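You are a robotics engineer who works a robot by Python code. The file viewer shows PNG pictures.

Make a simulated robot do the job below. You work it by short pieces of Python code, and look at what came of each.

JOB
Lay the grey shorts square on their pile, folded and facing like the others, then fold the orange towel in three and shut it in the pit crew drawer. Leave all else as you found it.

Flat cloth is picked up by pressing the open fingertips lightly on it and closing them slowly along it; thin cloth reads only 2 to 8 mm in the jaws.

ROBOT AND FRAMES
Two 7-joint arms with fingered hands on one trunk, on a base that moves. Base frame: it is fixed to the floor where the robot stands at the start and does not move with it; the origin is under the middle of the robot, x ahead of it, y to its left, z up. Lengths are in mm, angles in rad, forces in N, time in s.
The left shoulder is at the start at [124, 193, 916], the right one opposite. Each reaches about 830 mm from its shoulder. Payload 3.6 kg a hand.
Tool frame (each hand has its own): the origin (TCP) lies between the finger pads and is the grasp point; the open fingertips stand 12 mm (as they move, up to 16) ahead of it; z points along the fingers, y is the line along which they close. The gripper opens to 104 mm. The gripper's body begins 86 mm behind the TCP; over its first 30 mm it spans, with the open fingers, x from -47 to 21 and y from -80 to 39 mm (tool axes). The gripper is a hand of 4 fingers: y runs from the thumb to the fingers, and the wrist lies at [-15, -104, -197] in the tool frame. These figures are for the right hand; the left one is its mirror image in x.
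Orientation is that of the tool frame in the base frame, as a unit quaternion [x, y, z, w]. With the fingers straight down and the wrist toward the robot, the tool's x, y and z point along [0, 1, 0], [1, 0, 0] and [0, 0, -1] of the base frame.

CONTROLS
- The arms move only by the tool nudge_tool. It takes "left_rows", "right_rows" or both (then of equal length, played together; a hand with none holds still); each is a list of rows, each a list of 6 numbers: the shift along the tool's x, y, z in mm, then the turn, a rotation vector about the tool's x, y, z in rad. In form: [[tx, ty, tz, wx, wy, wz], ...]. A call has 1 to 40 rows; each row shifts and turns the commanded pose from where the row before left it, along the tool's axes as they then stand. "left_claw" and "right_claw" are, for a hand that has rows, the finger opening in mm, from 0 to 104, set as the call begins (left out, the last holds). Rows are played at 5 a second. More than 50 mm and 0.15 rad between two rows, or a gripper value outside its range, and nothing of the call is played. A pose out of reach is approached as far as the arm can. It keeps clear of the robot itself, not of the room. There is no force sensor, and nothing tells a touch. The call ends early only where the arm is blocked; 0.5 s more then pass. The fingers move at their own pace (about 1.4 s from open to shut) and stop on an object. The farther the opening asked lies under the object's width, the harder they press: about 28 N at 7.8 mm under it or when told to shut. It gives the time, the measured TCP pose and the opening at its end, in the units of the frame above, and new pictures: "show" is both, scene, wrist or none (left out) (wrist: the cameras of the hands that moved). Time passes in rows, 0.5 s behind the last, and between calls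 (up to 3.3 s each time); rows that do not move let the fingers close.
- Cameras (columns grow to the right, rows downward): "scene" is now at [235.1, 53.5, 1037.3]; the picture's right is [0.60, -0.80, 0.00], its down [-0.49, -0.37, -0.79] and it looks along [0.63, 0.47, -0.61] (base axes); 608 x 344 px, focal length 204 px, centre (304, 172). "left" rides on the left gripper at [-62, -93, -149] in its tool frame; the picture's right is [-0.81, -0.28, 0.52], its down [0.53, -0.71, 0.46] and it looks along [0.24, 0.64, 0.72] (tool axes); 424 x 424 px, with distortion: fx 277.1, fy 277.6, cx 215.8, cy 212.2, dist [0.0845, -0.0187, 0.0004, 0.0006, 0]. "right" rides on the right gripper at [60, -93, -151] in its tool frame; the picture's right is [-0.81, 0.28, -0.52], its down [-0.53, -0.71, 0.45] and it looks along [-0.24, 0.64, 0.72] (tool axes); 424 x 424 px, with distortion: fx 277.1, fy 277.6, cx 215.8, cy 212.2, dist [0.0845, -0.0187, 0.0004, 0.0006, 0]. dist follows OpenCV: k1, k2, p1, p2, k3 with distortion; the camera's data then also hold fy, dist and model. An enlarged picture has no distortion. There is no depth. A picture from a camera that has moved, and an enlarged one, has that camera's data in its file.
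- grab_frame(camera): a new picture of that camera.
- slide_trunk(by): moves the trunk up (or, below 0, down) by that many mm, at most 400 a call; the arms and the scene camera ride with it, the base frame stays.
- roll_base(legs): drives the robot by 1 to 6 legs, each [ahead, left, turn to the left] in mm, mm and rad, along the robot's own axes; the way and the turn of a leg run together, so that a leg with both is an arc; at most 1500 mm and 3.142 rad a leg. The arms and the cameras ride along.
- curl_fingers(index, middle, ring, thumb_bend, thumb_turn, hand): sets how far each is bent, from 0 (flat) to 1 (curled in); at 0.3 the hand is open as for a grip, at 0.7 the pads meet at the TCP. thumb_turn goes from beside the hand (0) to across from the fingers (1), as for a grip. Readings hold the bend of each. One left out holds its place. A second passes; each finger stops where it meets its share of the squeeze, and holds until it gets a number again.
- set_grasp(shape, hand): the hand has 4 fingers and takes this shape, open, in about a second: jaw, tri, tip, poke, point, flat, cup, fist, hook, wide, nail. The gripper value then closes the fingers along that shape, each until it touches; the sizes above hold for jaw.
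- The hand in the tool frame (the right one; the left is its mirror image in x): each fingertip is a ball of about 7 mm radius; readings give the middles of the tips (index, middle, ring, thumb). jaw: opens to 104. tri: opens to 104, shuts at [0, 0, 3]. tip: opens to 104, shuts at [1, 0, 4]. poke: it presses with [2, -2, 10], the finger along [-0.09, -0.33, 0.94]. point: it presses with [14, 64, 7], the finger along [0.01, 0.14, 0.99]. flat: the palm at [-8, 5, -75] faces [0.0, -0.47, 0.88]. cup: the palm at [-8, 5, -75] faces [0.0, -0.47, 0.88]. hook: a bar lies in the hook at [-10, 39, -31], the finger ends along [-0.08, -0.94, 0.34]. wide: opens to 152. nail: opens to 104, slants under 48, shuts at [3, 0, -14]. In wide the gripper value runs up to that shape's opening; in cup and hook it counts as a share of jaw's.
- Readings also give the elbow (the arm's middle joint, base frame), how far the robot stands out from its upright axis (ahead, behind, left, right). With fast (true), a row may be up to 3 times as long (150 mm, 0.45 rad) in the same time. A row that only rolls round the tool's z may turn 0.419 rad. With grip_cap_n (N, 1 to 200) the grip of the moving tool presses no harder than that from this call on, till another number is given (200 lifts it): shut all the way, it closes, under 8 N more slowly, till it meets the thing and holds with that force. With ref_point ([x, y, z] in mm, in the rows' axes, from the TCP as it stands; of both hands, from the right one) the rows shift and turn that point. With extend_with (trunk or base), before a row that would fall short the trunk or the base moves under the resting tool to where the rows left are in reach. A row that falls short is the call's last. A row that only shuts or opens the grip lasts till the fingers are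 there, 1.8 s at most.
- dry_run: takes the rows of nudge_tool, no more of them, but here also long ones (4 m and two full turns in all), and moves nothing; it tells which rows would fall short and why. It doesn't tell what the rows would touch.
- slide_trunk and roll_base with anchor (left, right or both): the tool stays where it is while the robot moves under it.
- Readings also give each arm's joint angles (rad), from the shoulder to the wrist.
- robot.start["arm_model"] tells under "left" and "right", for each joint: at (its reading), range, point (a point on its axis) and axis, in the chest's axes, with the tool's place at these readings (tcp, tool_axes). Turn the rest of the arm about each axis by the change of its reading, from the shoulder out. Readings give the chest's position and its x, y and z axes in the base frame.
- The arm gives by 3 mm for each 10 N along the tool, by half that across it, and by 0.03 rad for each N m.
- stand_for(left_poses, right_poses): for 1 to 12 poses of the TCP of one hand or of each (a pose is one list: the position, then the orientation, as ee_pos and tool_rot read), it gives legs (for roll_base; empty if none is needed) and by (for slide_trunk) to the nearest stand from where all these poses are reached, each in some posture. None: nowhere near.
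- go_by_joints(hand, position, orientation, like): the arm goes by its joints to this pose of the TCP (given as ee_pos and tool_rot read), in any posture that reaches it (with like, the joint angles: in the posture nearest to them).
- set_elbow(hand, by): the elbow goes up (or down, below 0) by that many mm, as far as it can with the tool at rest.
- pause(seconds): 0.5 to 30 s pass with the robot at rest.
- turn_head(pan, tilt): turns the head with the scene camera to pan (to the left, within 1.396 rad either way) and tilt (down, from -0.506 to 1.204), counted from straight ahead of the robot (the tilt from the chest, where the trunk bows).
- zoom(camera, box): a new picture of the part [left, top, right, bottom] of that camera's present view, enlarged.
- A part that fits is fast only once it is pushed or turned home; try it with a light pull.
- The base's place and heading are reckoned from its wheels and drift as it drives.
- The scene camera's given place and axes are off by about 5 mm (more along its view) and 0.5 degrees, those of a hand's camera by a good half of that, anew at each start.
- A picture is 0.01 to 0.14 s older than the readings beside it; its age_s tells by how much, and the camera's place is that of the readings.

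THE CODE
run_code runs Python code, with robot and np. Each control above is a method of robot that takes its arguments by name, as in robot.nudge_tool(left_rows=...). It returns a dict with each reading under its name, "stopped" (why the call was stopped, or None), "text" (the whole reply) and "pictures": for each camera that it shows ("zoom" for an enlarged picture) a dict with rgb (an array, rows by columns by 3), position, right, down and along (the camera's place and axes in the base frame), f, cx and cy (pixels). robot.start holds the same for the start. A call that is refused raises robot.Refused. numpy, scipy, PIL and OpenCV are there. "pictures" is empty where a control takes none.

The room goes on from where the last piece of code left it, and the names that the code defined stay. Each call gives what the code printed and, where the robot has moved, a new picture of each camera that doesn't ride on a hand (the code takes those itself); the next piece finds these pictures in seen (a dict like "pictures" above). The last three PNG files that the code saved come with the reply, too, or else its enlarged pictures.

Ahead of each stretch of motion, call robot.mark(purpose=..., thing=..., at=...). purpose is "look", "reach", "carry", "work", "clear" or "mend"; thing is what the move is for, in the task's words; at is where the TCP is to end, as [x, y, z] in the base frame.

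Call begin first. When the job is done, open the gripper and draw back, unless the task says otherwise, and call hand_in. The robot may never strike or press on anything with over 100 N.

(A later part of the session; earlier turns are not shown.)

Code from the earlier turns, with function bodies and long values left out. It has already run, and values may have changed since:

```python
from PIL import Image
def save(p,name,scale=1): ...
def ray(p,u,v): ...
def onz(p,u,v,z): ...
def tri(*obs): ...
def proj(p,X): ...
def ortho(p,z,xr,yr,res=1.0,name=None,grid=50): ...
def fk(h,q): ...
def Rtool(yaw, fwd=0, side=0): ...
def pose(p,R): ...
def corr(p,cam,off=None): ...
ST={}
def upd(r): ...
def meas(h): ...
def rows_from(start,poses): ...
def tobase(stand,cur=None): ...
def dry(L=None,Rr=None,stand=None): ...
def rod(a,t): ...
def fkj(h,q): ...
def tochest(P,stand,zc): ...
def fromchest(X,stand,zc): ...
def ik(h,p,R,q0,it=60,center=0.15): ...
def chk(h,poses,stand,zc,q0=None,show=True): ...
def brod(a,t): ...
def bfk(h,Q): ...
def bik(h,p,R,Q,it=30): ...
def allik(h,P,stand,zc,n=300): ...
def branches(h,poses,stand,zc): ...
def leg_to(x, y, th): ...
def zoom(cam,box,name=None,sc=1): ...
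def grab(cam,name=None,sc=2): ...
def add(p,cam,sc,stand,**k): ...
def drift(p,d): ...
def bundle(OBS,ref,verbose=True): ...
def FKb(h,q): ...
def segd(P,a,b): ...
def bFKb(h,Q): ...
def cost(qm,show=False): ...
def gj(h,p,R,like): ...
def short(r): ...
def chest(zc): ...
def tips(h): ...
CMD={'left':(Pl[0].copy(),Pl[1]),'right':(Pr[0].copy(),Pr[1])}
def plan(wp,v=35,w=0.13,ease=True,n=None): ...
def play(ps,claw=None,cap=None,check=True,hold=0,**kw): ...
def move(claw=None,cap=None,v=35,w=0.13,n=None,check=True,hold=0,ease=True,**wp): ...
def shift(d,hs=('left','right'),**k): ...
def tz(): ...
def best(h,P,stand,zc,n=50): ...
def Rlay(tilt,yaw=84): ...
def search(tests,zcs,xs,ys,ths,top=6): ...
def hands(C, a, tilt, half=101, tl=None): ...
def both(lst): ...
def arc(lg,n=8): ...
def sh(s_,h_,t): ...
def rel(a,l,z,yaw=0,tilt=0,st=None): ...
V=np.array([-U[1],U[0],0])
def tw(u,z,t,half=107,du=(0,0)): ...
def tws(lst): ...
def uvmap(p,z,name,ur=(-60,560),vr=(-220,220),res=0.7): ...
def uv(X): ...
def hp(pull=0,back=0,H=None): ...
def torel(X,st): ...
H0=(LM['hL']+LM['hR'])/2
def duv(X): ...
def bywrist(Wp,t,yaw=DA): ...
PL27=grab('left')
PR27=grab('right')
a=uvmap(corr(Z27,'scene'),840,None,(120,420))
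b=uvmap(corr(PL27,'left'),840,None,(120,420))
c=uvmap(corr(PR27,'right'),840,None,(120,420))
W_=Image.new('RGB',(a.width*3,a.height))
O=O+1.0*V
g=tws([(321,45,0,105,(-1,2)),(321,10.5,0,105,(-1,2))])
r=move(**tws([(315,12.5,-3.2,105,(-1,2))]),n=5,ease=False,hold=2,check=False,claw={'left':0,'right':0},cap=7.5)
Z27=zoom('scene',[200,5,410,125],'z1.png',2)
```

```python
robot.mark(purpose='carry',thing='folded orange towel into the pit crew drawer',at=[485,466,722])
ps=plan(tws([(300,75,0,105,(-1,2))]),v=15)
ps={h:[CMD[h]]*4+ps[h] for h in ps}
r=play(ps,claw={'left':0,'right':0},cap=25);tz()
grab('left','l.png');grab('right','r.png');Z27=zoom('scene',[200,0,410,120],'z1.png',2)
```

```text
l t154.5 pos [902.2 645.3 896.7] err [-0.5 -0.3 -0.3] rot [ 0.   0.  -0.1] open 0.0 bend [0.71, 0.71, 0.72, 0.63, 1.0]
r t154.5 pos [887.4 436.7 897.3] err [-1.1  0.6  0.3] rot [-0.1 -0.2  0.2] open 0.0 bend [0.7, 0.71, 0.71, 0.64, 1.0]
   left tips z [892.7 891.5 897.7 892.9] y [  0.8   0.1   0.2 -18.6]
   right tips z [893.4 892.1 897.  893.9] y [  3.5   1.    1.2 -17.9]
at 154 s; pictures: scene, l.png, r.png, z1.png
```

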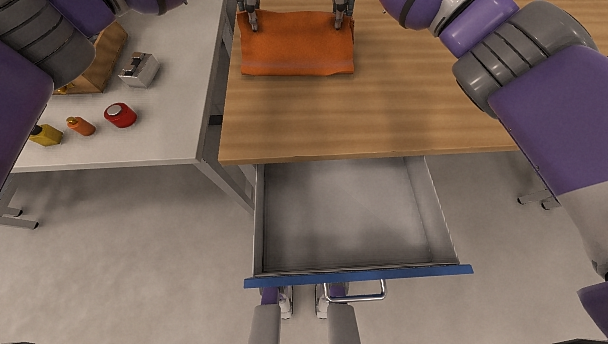

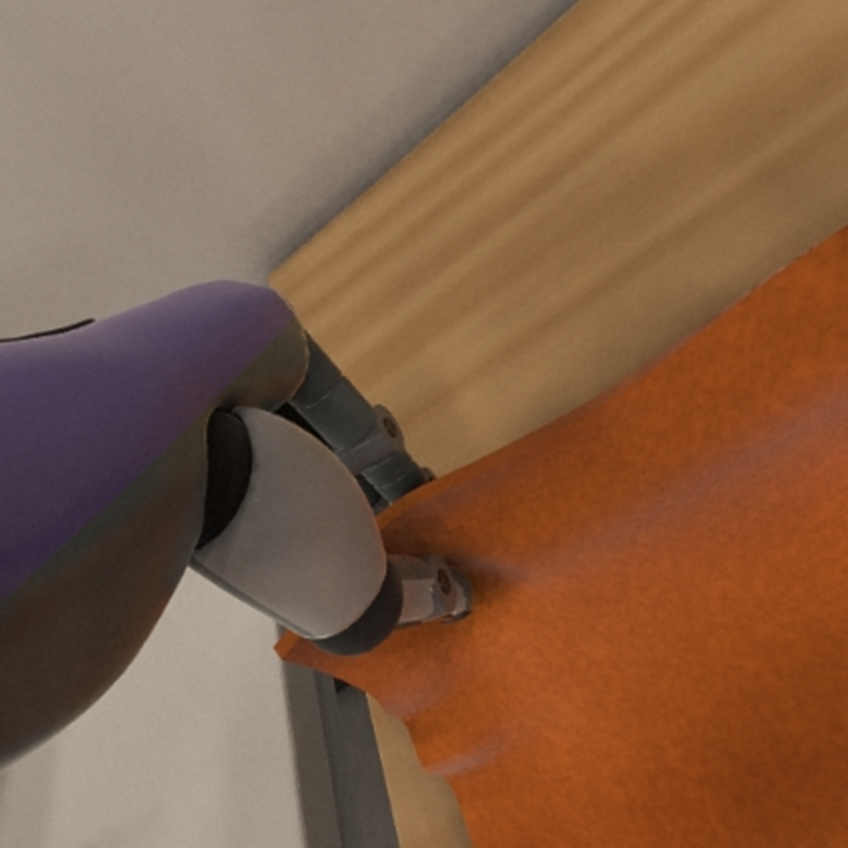

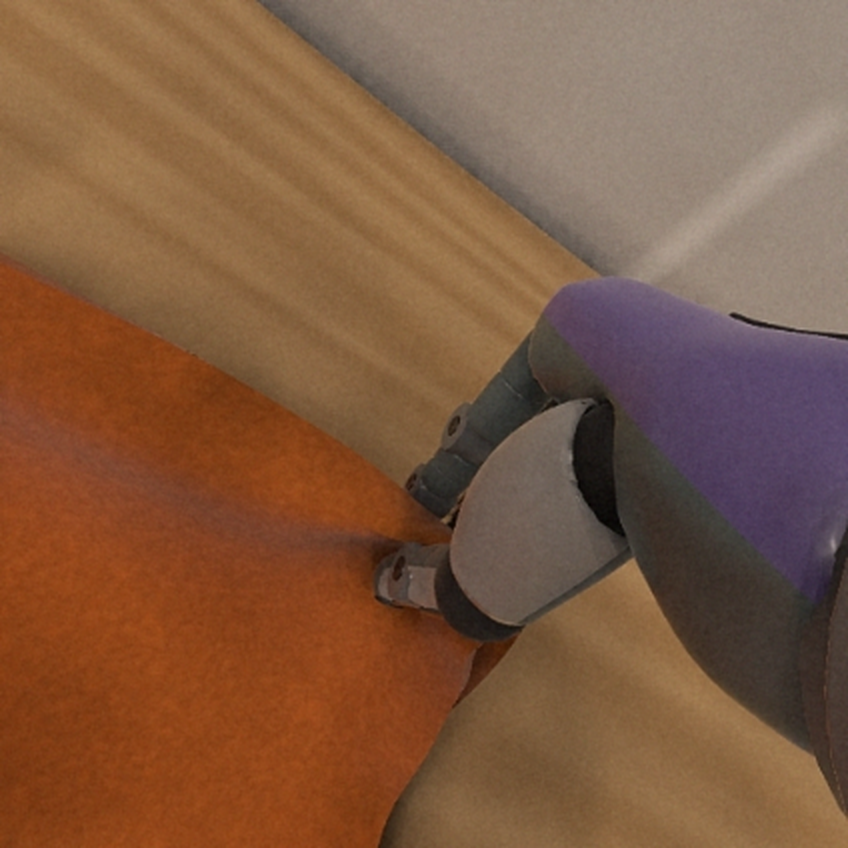

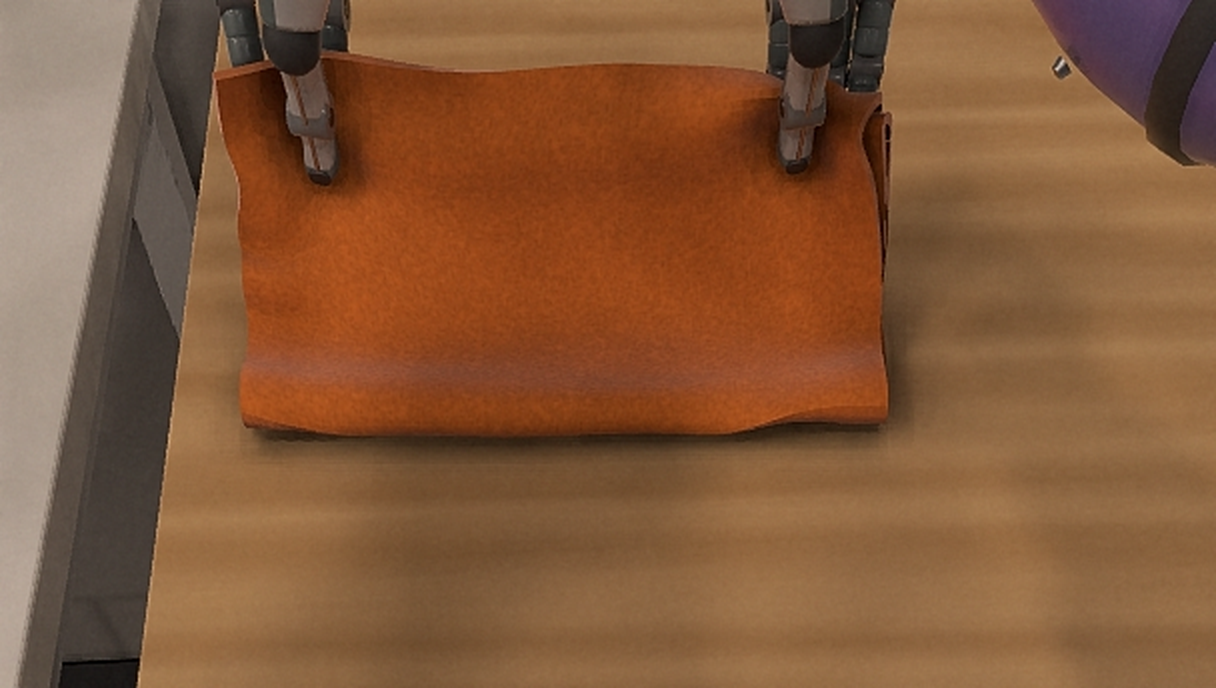

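```python
r=move(**tws([(262,135,0,105,(-1,2)),(205,195,0,105,(-1,2))]),v=22)
if r and not r['stopped']:
    print(ST['left_elbow'],ST['right_elbow'])
    lg=leg_to(-110,490,-0.039);print(arc(lg,4))
    r=upd(robot.roll_base(legs=[lg]));print(r['stopped'],r['time'],r['robot x, y, heading']);STAND=ST['robot x, y, heading']
    for h in CMD:CMD[h]=meas(h);print(duv(CMD[h][0]),ST[h+'_elbow'])
    PL28=grab('left','l.png');PR28=grab('right','r.png');Z28=zoom('scene',[190,0,420,180],'z1.png',2)
```

```text
l t156.6 pos [ 807.8  653.5 1016.8] err [-0.2  0.1 -0.2] rot [-0.  -0.2  0. ] open 0.0 bend [0.71, 0.71, 0.72, 0.63, 1.0]
r t156.6 pos [ 791.7  443.6 1017.1] err [-2.1 -0.3  0.1] rot [-0.2 -0.3  0.2] open 0.0 bend [0.7, 0.71, 0.71, 0.64, 1.0]
[546.0, 909.0, 1142.0] [509.0, 256.0, 1072.0]
[[ 100.274  563.262   -0.073]
 [  29.909  539.63    -0.061]
 [ -40.185  515.209   -0.05 ]
 [-110.     490.      -0.039]]
None 159.2 [-104.4, 491.9, -0.037]
[  11.6  120.3 1017.3] [252.0, 828.0, 1142.0]
[  13.7  -89.6 1017.1] [245.0, 176.0, 1072.0]
at 161 s; pictures: scene, l.png, r.png, z1.png
```

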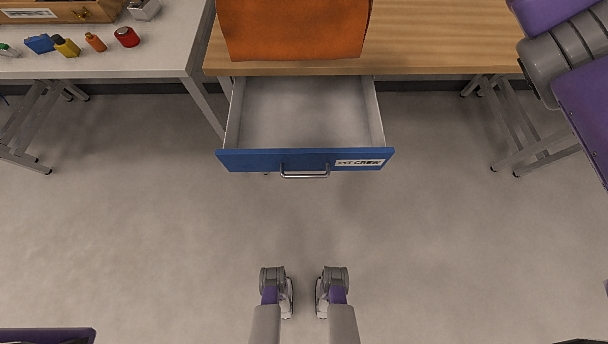

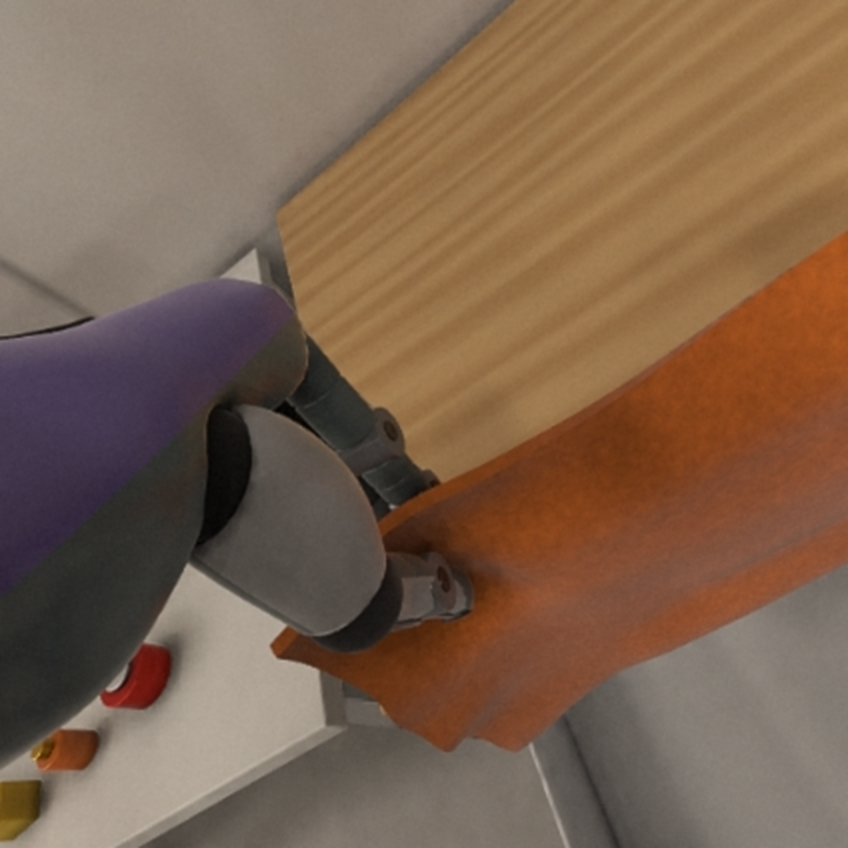

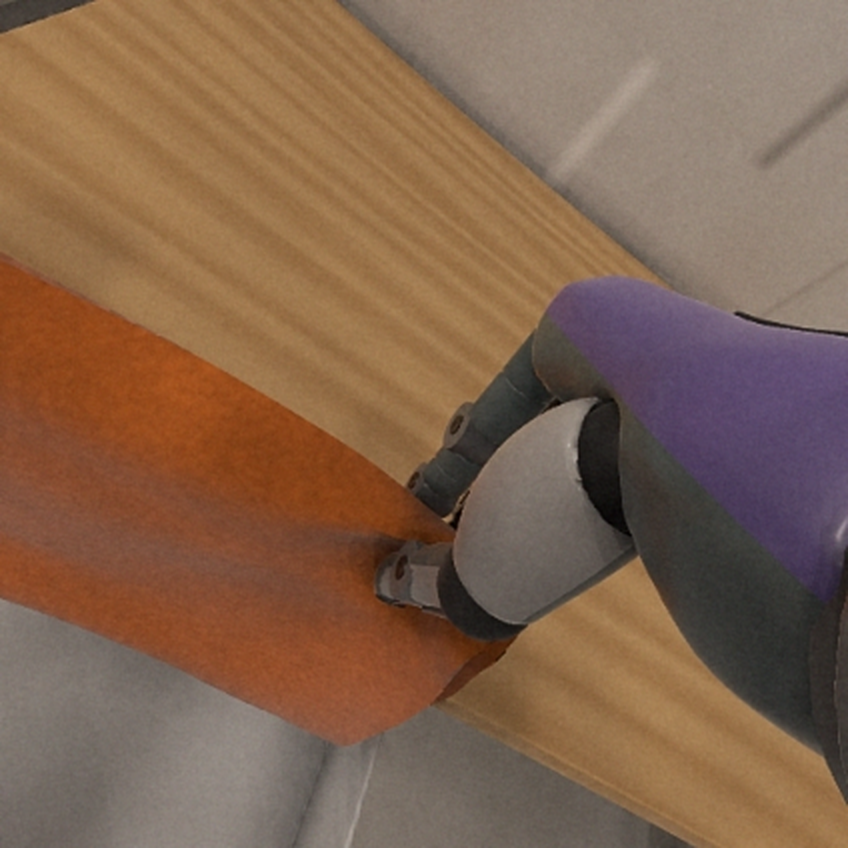

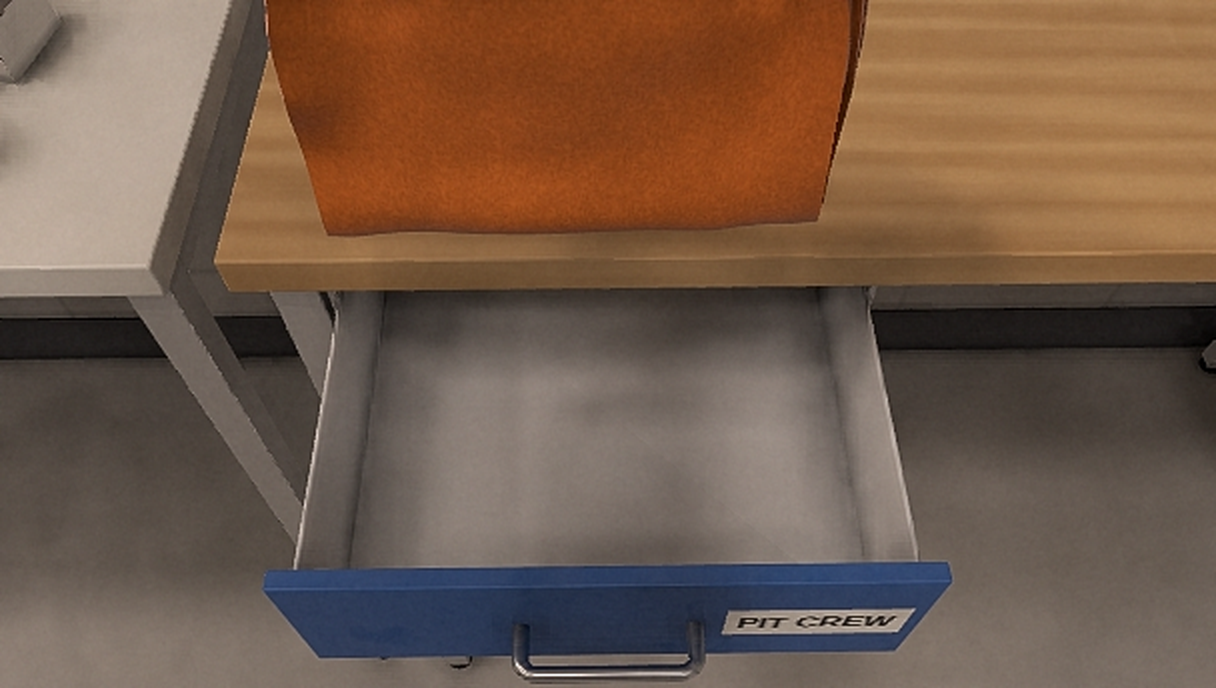

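```python
c=corr(Z28,'scene')
print('panel',[duv(onz(c,u/2,v/2,789)) for u,v in((264,589),(952,579),(268,571),(948,562))])
print('wall tops',[duv(onz(c,u/2,v/2,778)) for u,v in((296,568),(334,310),(918,560),(869,305))])
for z in (688,694,700):print('floor',z,[duv(onz(c,u/2,v/2,z)) for u,v in((348,566),(383,295),(865,560),(820,290))])
print('table edge',duv(onz(c,216/2,264/2,821)),duv(onz(c,1100/2,252/2,821)),'handle',duv(onz(c,608/2,675/2,732)))
X,e=tri((c,328/2,236/2),(corr(PL28,'left'),518/2,750/2));print('bottom L',duv(X),e)
X,e=tri((c,818/2,221/2),(corr(PR28,'right'),345/2,745/2));print('bottom R',duv(X),e)
```

```text
panel [array([-216.4,  212. ,  789. ]), array([-211.1, -218.9,  789. ]), array([-203.5,  211.7,  789. ]), array([-198.8, -218.6,  789. ])]
wall tops [array([-194.9,  199.3,  778. ]), array([ 32.4, 205.5, 778. ]), array([-190.7, -205. ,  778. ]), array([  35.7, -204.9,  778. ])]
floor 688 [array([-140.6,  199.7,  688. ]), array([150.6, 204.5, 688. ]), array([-137. , -205.4,  688. ]), array([ 155.1, -203.8,  688. ])]
floor 694 [array([-144.1,  197.5,  694. ]), array([143.8, 202.2, 694. ]), array([-140.5, -203.1,  694. ]), array([ 148.2, -201.5,  694. ])]
floor 700 [array([-147.7,  195.2,  700. ]), array([136.9, 199.8, 700. ]), array([-144.1, -200.8,  700. ]), array([ 141.3, -199.2,  700. ])]
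table edge [ 30.  275.7 821. ] [  39.1 -358.3  821. ] handle [-251.9   -2.9  732. ]
bottom L [-28.3 166.6 888.4] [0.8, 0.8]
bottom R [ -25.3 -131.5  895.5] [2.2, 2.2]
at 161 s; pictures: none, as the robot has not moved
```

```python
DA2=-1.8;DU2=np.array([np.cos(np.radians(DA2)),np.sin(np.radians(DA2)),0]);DV2=np.array([-DU2[1],DU2[0],0])
def dw(u,z,t,half=105,v0=-4):
    R=Rlay(t,DA2);b=H0*[1,1,0]+u*DU2+v0*DV2+[0,0,z]
    return (b+half*DV2-1*DU2,R),(b-half*DV2+1*DU2,R)
def dws(lst):
    hs=[dw(*a) for a in lst];return dict(left=[h[0] for h in hs],right=[h[1] for h in hs])
wp=[(-55,1005,0),(-118,950,0),(-138,885,0),(-145,832,0),(-118,806,0),(-80,771,1)]
rest=[(-48,741,3),(-35,726,4),(-35,800,6)]
ps=plan(dws(wp),v=22);e=dws(rest)
d=short(dry(ps['left']+e['left'],ps['right']+e['right']));print(d,len(ps['left']))
if d=='OK':
    r=play(ps);print(ST['left_elbow'],ST['right_elbow'])
    PL29=grab('left','l.png');PR29=grab('right','r.png');Z29=zoom('scene',[200,50,410,180],'z1.png',2)
```

```text
OK 19
l t166.0 pos [430.1 568.9 770.8] err [-0.6 -0.1 -0.2] rot [0.2 0.  0.2] open 0.0 bend [0.71, 0.71, 0.72, 0.63, 1.0]
r t166.0 pos [426.8 358.9 771. ] err [ 0.7 -0.1  0. ] rot [-0.2 -0.   0.2] open 0.0 bend [0.7, 0.71, 0.71, 0.64, 1.0]
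[217.0, 850.0, 1025.0] [147.0, 114.0, 955.0]
at 166 s; pictures: scene, l.png, r.png, z1.png
```

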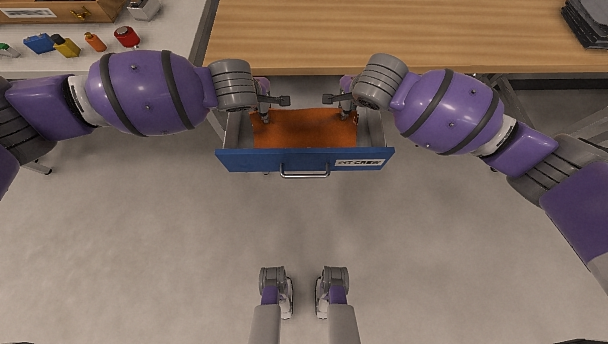

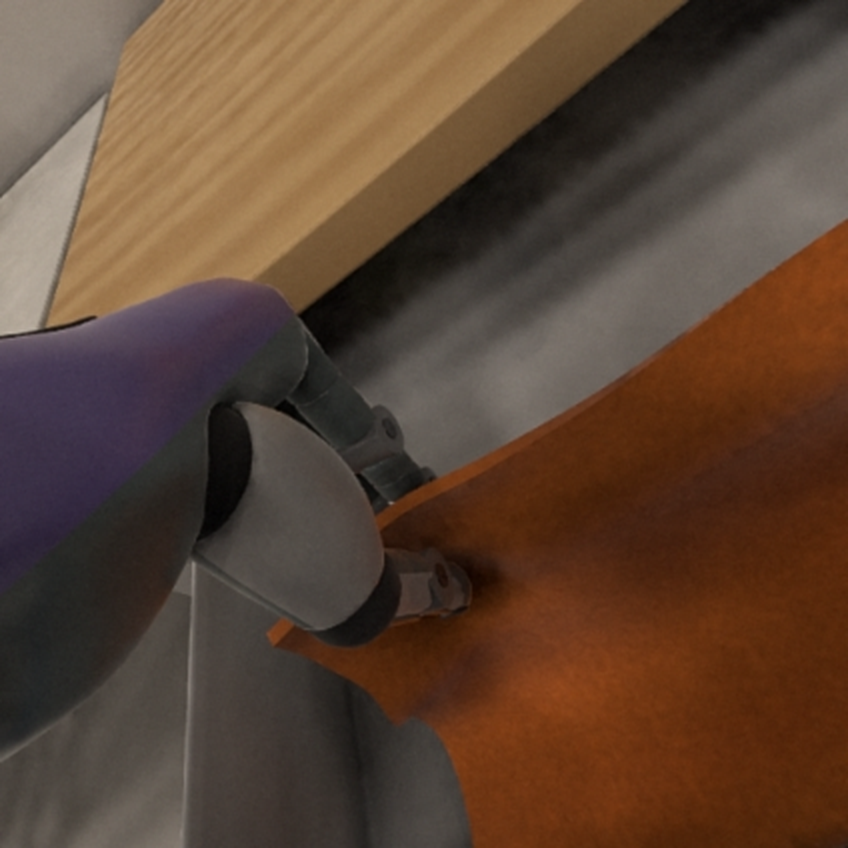

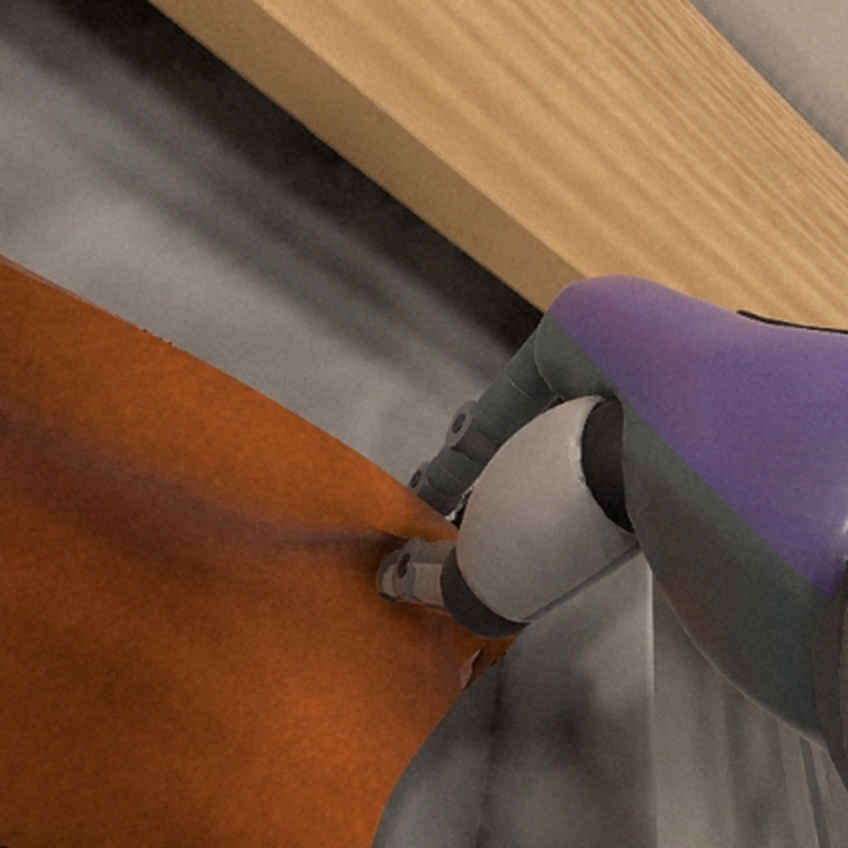

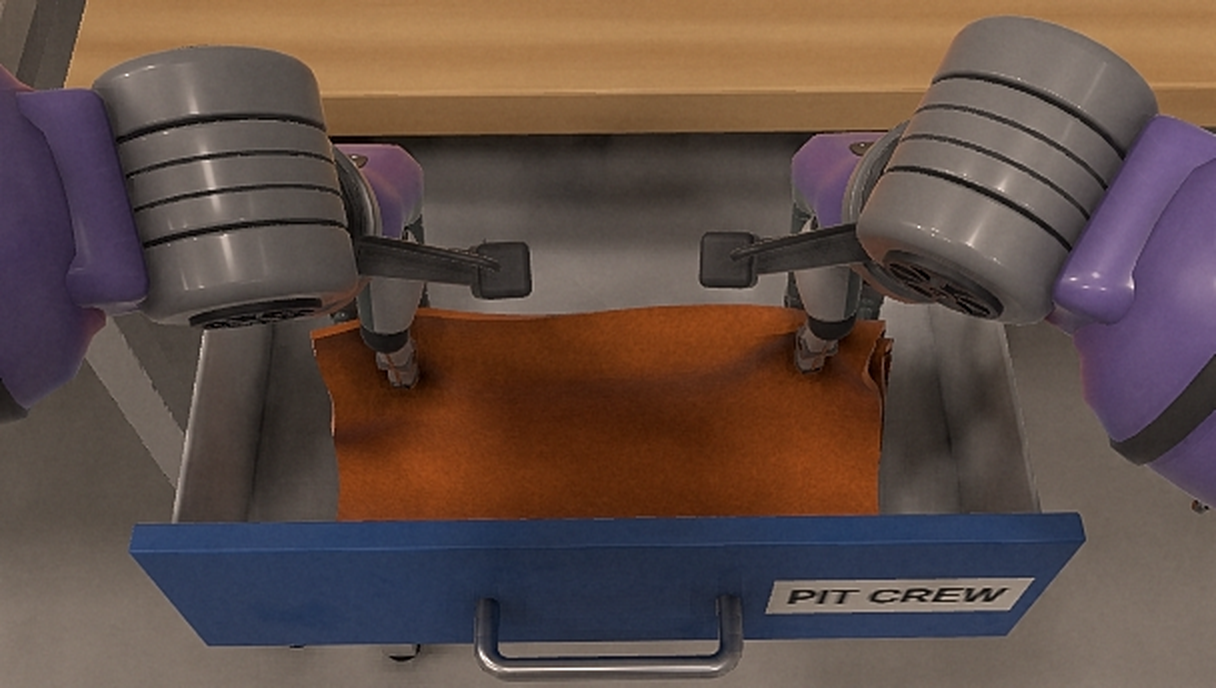

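```python
r=move(**dws([(-50,743,3),(-35,722,4)]),v=16)
print(ST['left_elbow'],ST['right_elbow'])
robot.mark(purpose='clear',thing='orange towel',at=[440,466,850])
ps={'left':[],'right':[]}
for a in ((-35,723,4),(-35,726,4),(-35,733,4),(-35,748,5),(-37,770,6),(-46,800,7),(-62,828,7),(-72,845,7)):
    l_,r_=dw(*a);ps['left'].append(l_);ps['right'].append(r_)
r=play(ps,claw={'left':32,'right':32});print(ST['left_elbow'],ST['right_elbow'])
PL30=grab('left','l.png');PR30=grab('right','r.png');Z30=zoom('scene',[200,50,410,180],'z1.png',2)
```

```text
l t167.8 pos [474.9 567.5 721.8] err [-0.7 -0.1 -0.2] rot [-0.3  0.2  0.1] open 0.0 bend [0.71, 0.71, 0.72, 0.63, 1.0]
r t167.8 pos [471.5 358.1 722.1] err [0.5 0.5 0.1] rot [-0.1  0.3  0.1] open 0.0 bend [0.69, 0.71, 0.71, 0.64, 1.0]
[222.0, 825.0, 1003.0] [153.0, 140.0, 940.0]
l t169.8 pos [437.8 569.3 845. ] err [-0.9  0.6  0. ] rot [0.1 0.  0.2] open 34.4 bend [0.58, 0.57, 0.58, 0.57, 1.0]
r t169.8 pos [435.1 358.4 844.8] err [ 1.  -0.4 -0.2] rot [0.  0.1 0. ] open 32.8 bend [0.57, 0.58, 0.58, 0.57, 1.0]
[219.0, 861.0, 1052.0] [156.0, 107.0, 975.0]
at 170 s; pictures: scene, l.png, r.png, z1.png
```

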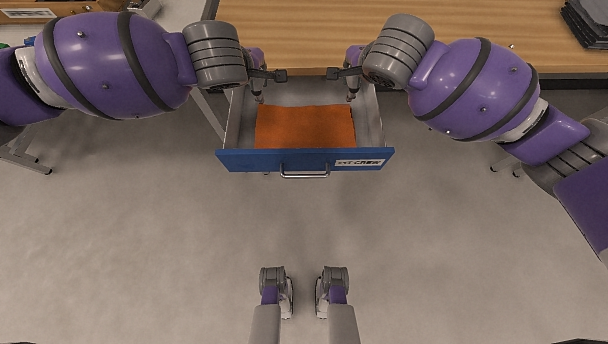

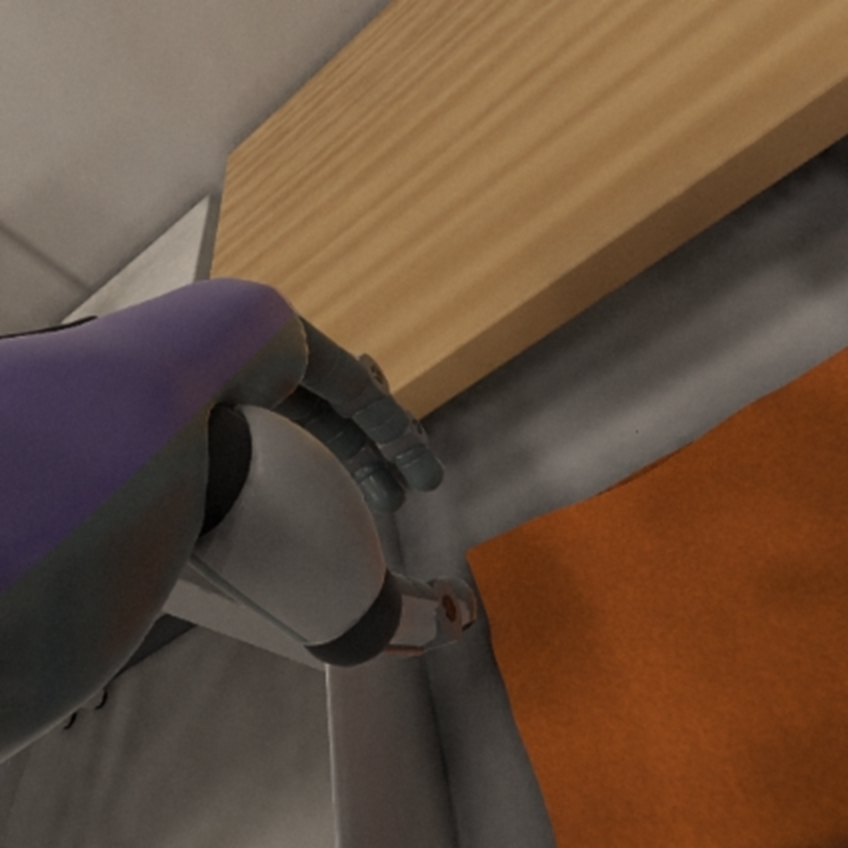

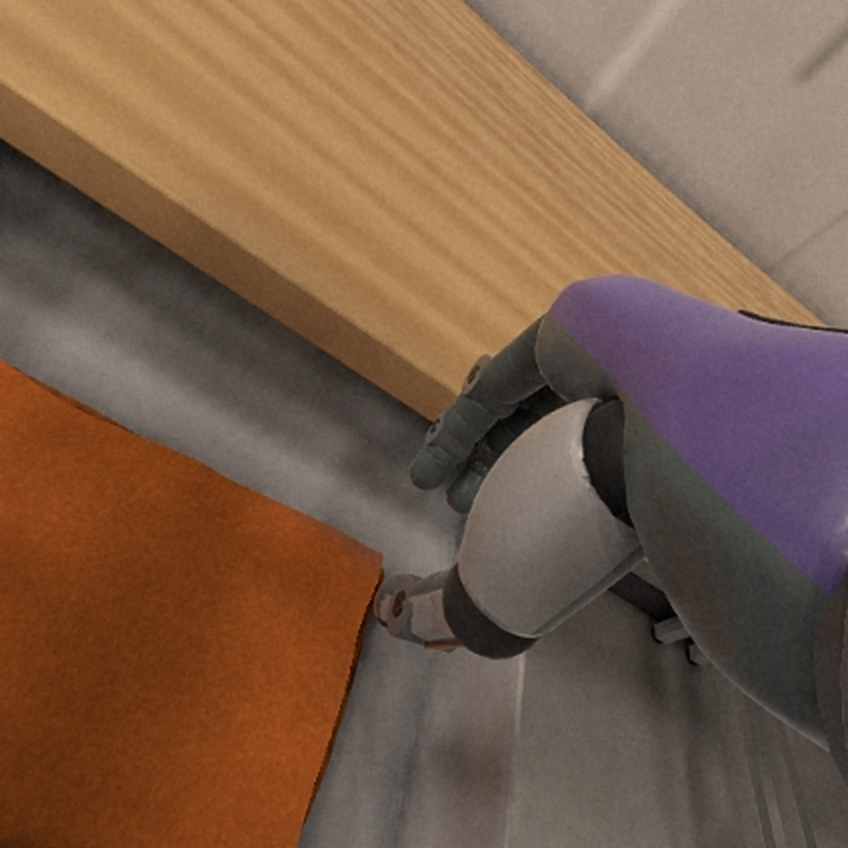

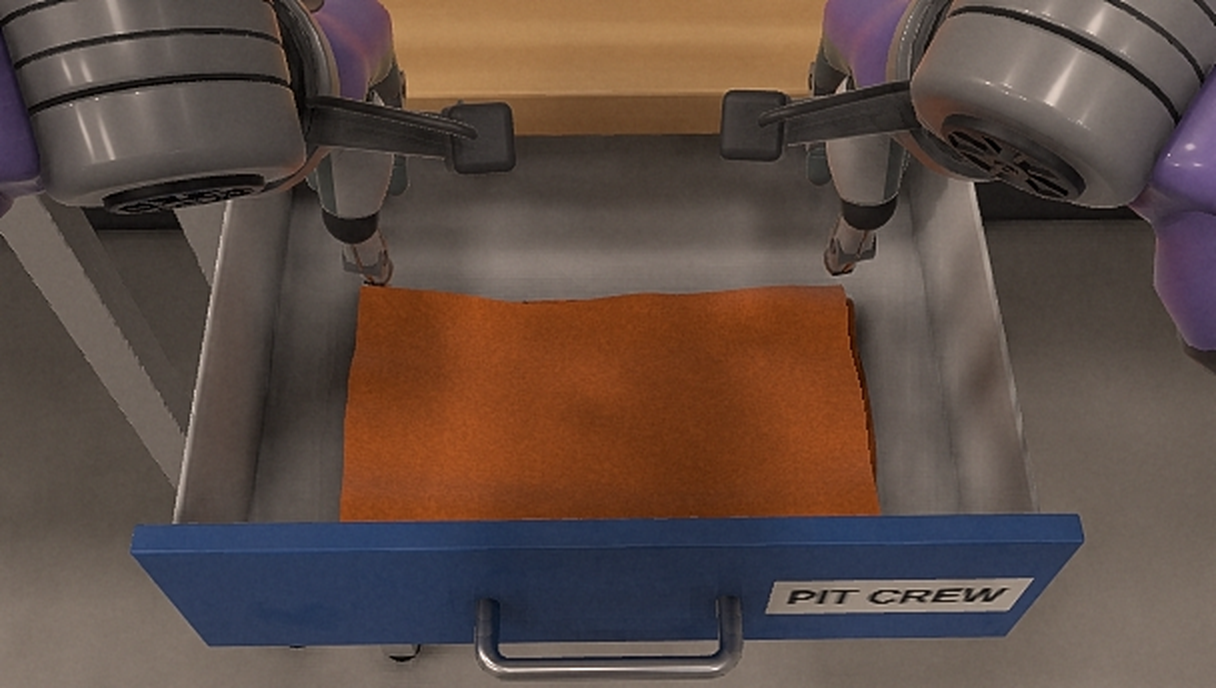

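```python
def dp(u,v,z,t): return (H0*[1,1,0]+u*DU2+v*DV2+[0,0,z],Rlay(t,DA2))
robot.mark(purpose='reach',thing='pit crew drawer front',at=[float(a) for a in dp(-235,-105,742,58)[0]])
wr=[dp(-125,-109,852,30),dp(-190,-107,842,52),dp(-255,-105,815,60),dp(-258,-105,765,60),dp(-240,-105,745,58)]
wl=[dp(-90,104,858,6),dp(-110,108,870,5),dp(-128,112,880,3),dp(-138,114,884,2),dp(-142,115,885,2)]
push=[dp(-100,-105,745,58),dp(26,-105,745,58),dp(-80,-105,760,55)]
ps=plan(dict(left=wl,right=wr),v=30,w=0.13)
d=short(dry(ps['left']+[wl[-1]]*3,ps['right']+push));print(d)
if d=='OK':
    r=play(ps,claw={'left':104,'right':0},cap=10);print(ST['left_elbow'],ST['right_elbow']);print([duv(t_) for t_ in tips('right')])
    PL31=grab('left','l.png');PR31=grab('right','r.png');Z31=zoom('scene',[200,50,410,180],'z1.png',2)
```

```text
OK
l t172.9 pos [369.5 585.3 885.2] err [-0.6  0.4  0.2] rot [-0.2 -0.   0.1] open 102.0 bend [0.3, 0.3, 0.3, 0.3, 0.97]
r t172.9 pos [266.2 367.9 745.1] err [ 0.9 -0.2  0.1] rot [ 0.3 -0.  -0. ] open 0.0 bend [0.7, 0.72, 0.71, 0.71, 1.0]
[203.0, 888.0, 1076.0] [-0.0, 103.0, 888.0]
[array([-233.5, -101.7,  746.1]), array([-234.8, -118.5,  744.1]), array([-235.7, -134.1,  747.9]), array([-237.9, -106.7,  740.4])]
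at 173 s; pictures: scene, l.png, r.png, z1.png
```

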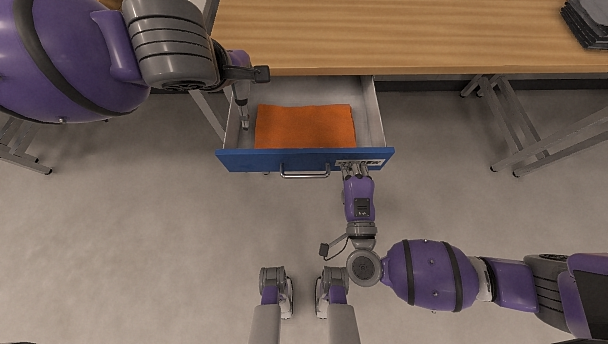

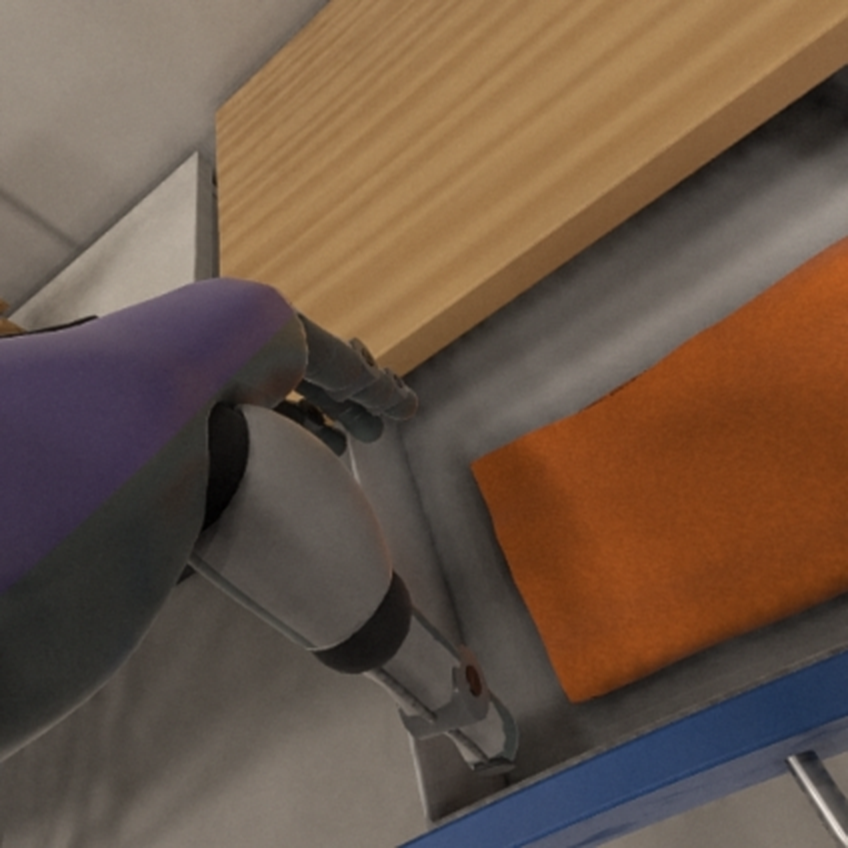

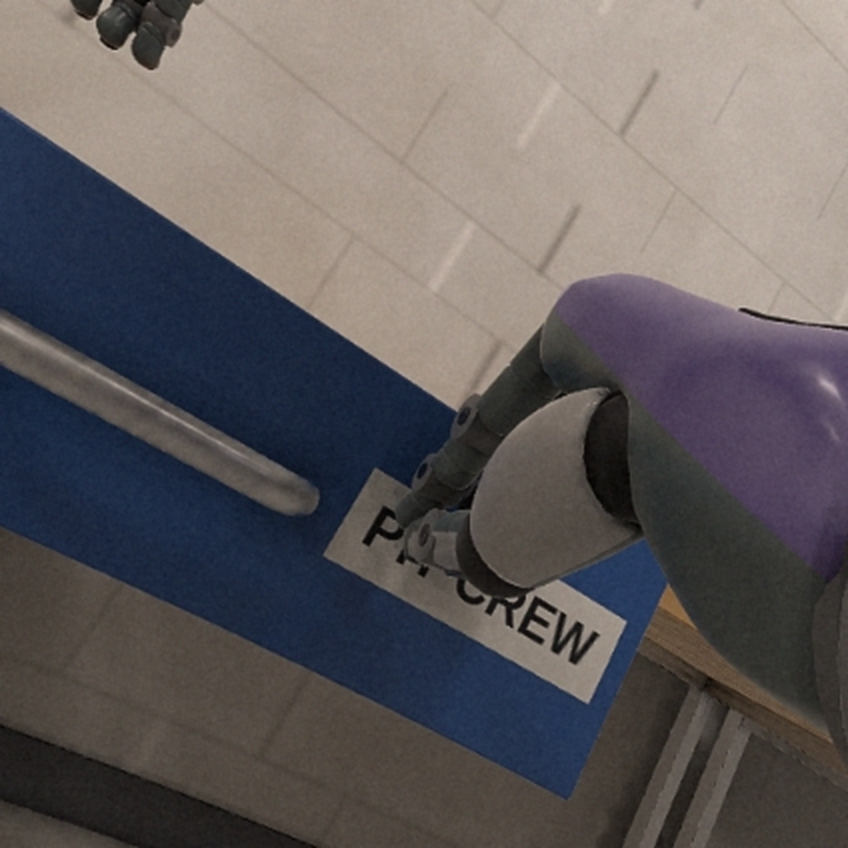

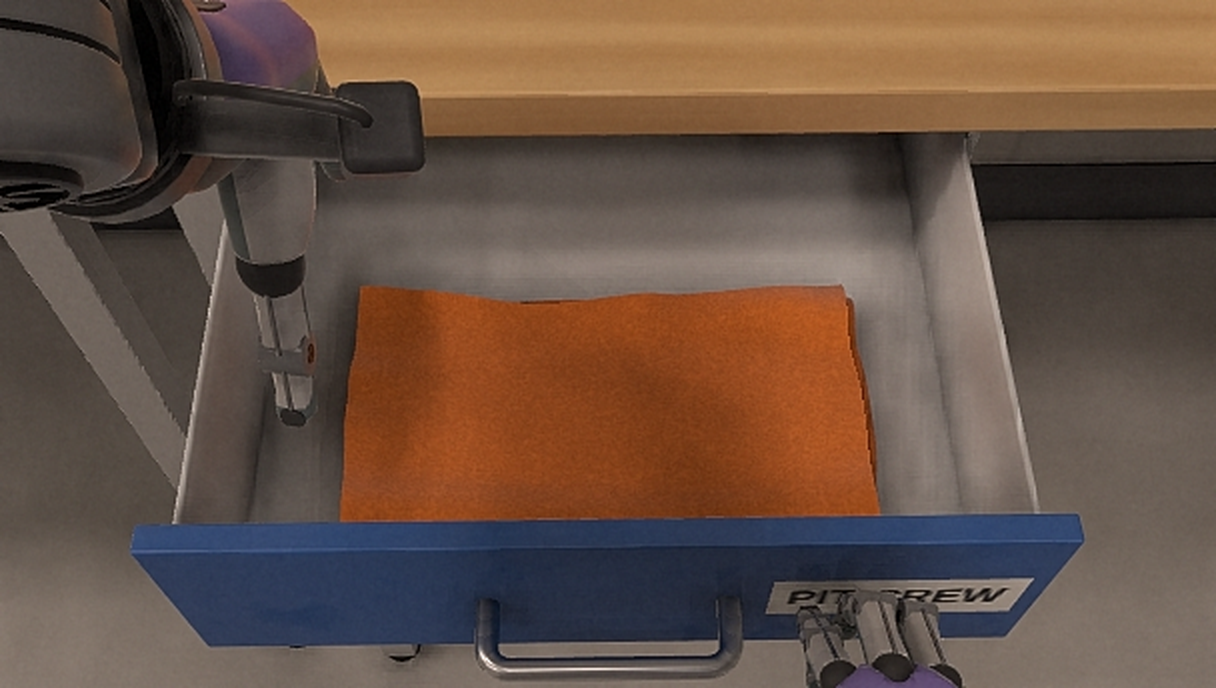

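```python
c=corr(PL31,'left');print('towel left side',duv(onz(c,471/2,463/2,710)),duv(onz(c,572/2,702/2,705)))
robot.mark(purpose='work',thing='push the pit crew drawer shut',at=[float(a) for a in dp(24,-105,745,58)[0]])
r=move(right=[dp(-205,-105,745,58)],v=12,ease=False,check=False) if False else None
ps={'right':[dp(u,-105,745,58) for u in [-232,-222,-210,-193]+list(np.linspace(-172,-10,9))+[4,13]]}
r=play(ps);print(ST['right_elbow'],[duv(t_) for t_ in tips('right')])
PR32=grab('right','r.png');Z32=zoom('scene',[200,50,410,130],'z1.png',2)
c=corr(Z32,'scene')
```

```text
towel left side [  8.5 143.9 710. ] [-160.3  142.6  705. ]
r t176.3 pos [517.9 360.4 745. ] err [-0.2  0.3  0. ] rot [ 0.2  0.  -0. ] open 0.0 bend [0.71, 0.72, 0.71, 0.71, 1.0]
[123.0, 164.0, 898.0] [array([ 18.5, -99.4, 744.5]), array([  17. , -116.1,  744.1]), array([  16.1, -131.7,  747.8]), array([  12.6, -105.4,  740.2])]
at 176 s; pictures: scene, r.png, z1.png
```

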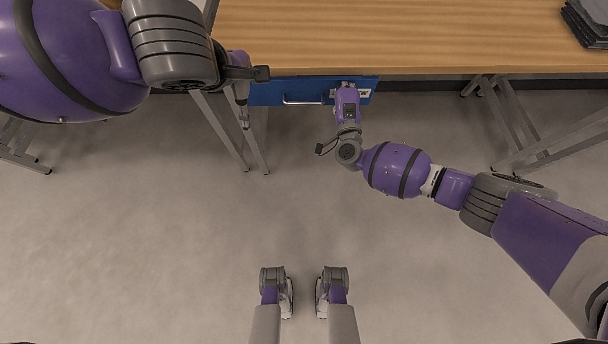

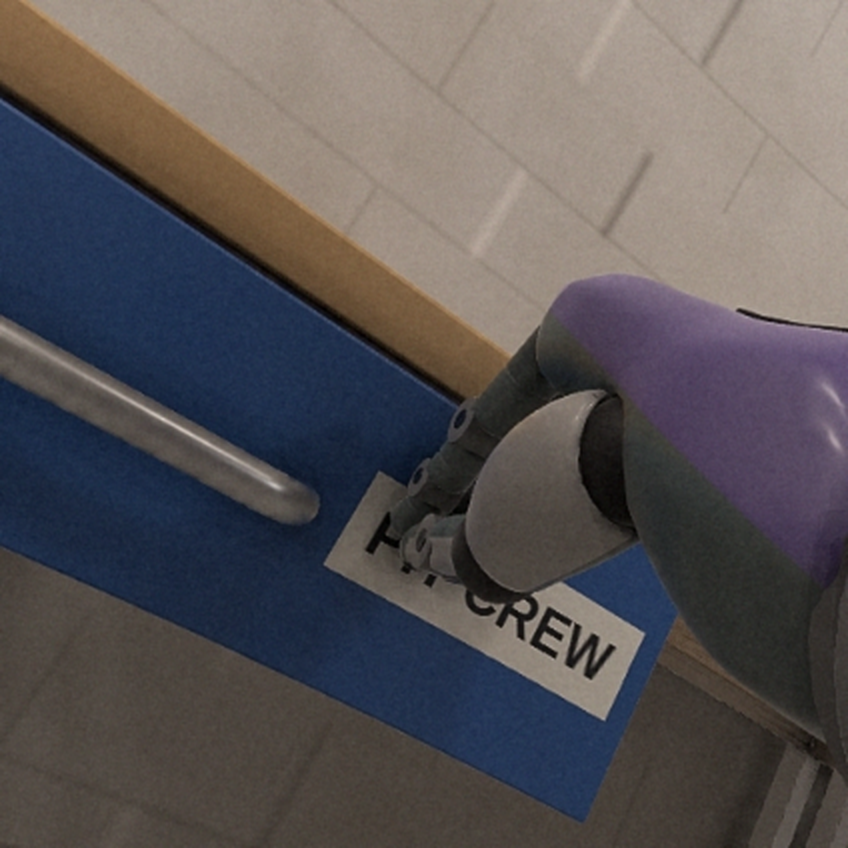

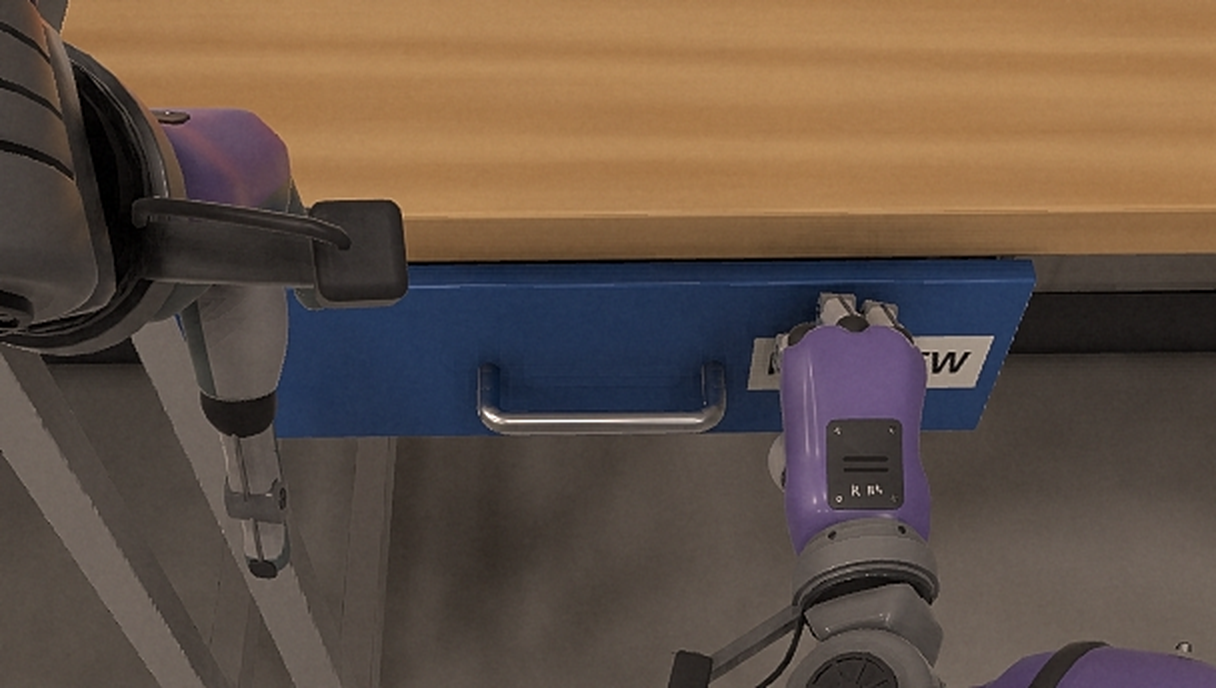

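```python
for u in (26,30,33):
    r=move(right=[dp(u,-105,745,58)],n=2 if u==26 else 1,check=False)
    lag=(CMD['right'][0]-meas('right')[0])@DU2;print(u,lag,duv(tips('right')[0]))
    if lag>1.2:break
Z33=zoom('scene',[200,50,410,130],'z1.png',2)
```

```text
r t177.1 pos [530.7 360.1 744.8] err [-0.4  0.4 -0.2] rot [ 0.3  0.1 -0. ] open 0.0 bend [0.71, 0.72, 0.71, 0.71, 1.0]
26 0.44318629271503784 [ 31.3 -99.2 744.3]
r t177.5 pos [531.7 360.2 745.5] err [-3.4  0.6  0.5] rot [ 0.3  0.1 -0. ] open 0.0 bend [0.71, 0.72, 0.71, 0.71, 1.0]
30 3.4468208082571707 [ 30.8 -98.  744.4]
at 178 s; pictures: scene, z1.png
```

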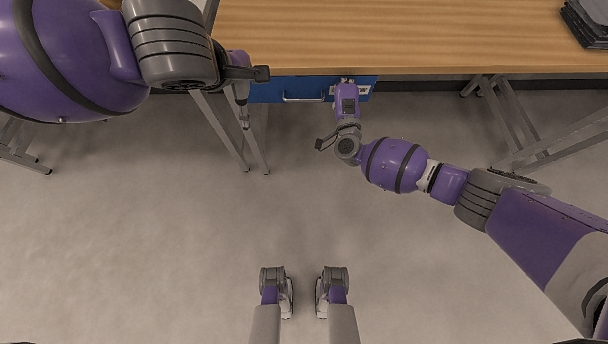

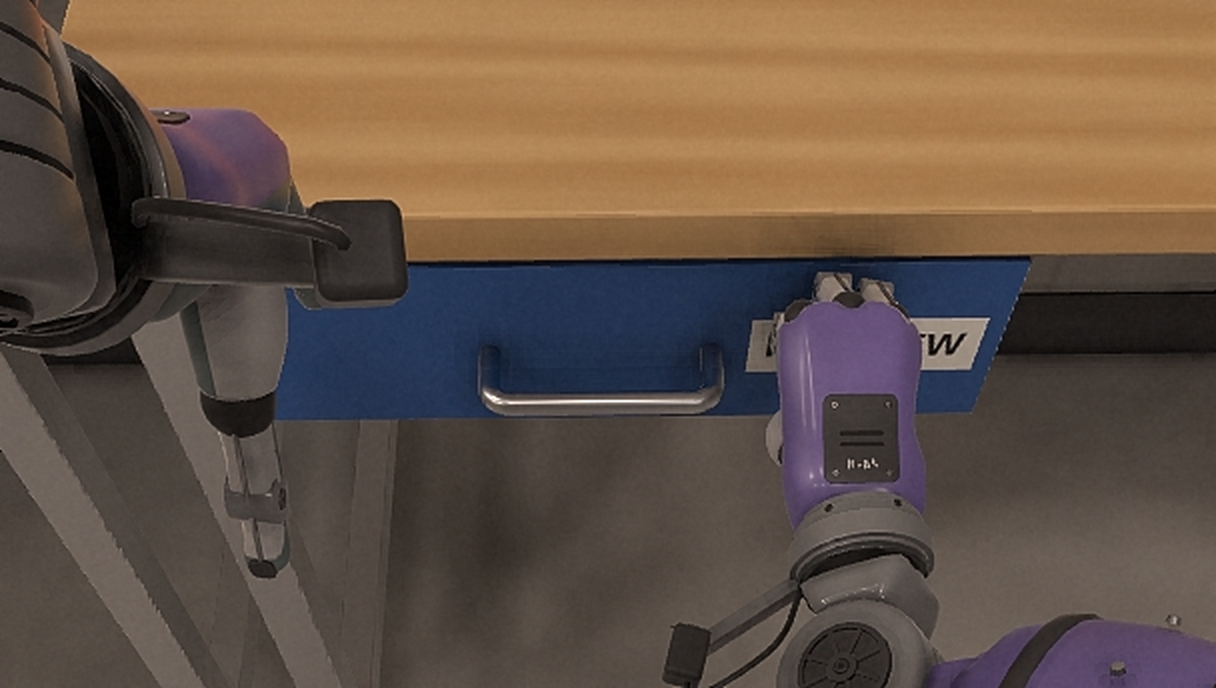

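```python
robot.mark(purpose='clear',thing='pit crew drawer',at=[float(a) for a in dp(-150,-130,790,50)[0]])
r=move(right=[dp(-50,-110,752,57),dp(-150,-130,790,50)],v=30,claw={'right':104})
Z34=zoom('scene',[200,50,410,130],'z1.png',2)
c=corr(Z34,'scene');print('handle now',duv(onz(c,602/2,404/2,732)))
robot.mark(purpose='look',thing='pile of grey shorts and drawer',at=[float(a) for a in CMD['right'][0]])
r=upd(robot.turn_head(pan=-0.45,tilt=0.6));P35=r['pictures']['scene']
u,v,_=proj(corr(P35,'scene'),[700,-500,850])[0];print(u,v)
Z35=zoom('scene',[float(u-55),float(v-31),float(u+55),float(v+31)],'z2.png',2)
print(ST['left_opening'],ST['right_opening'])
```

```text
r t179.5 pos [354.4 340.1 790.1] err [-0.  -0.2  0.1] rot [ 0.1  0.2 -0. ] open 99.0 bend [0.3, 0.3, 0.3, 0.3, 0.97]
handle now [  1.9  -1.2 732. ]
408.00508763105756 126.84775133658167
102.0 99.0
at 181 s; pictures: scene, z1.png, z2.png
```

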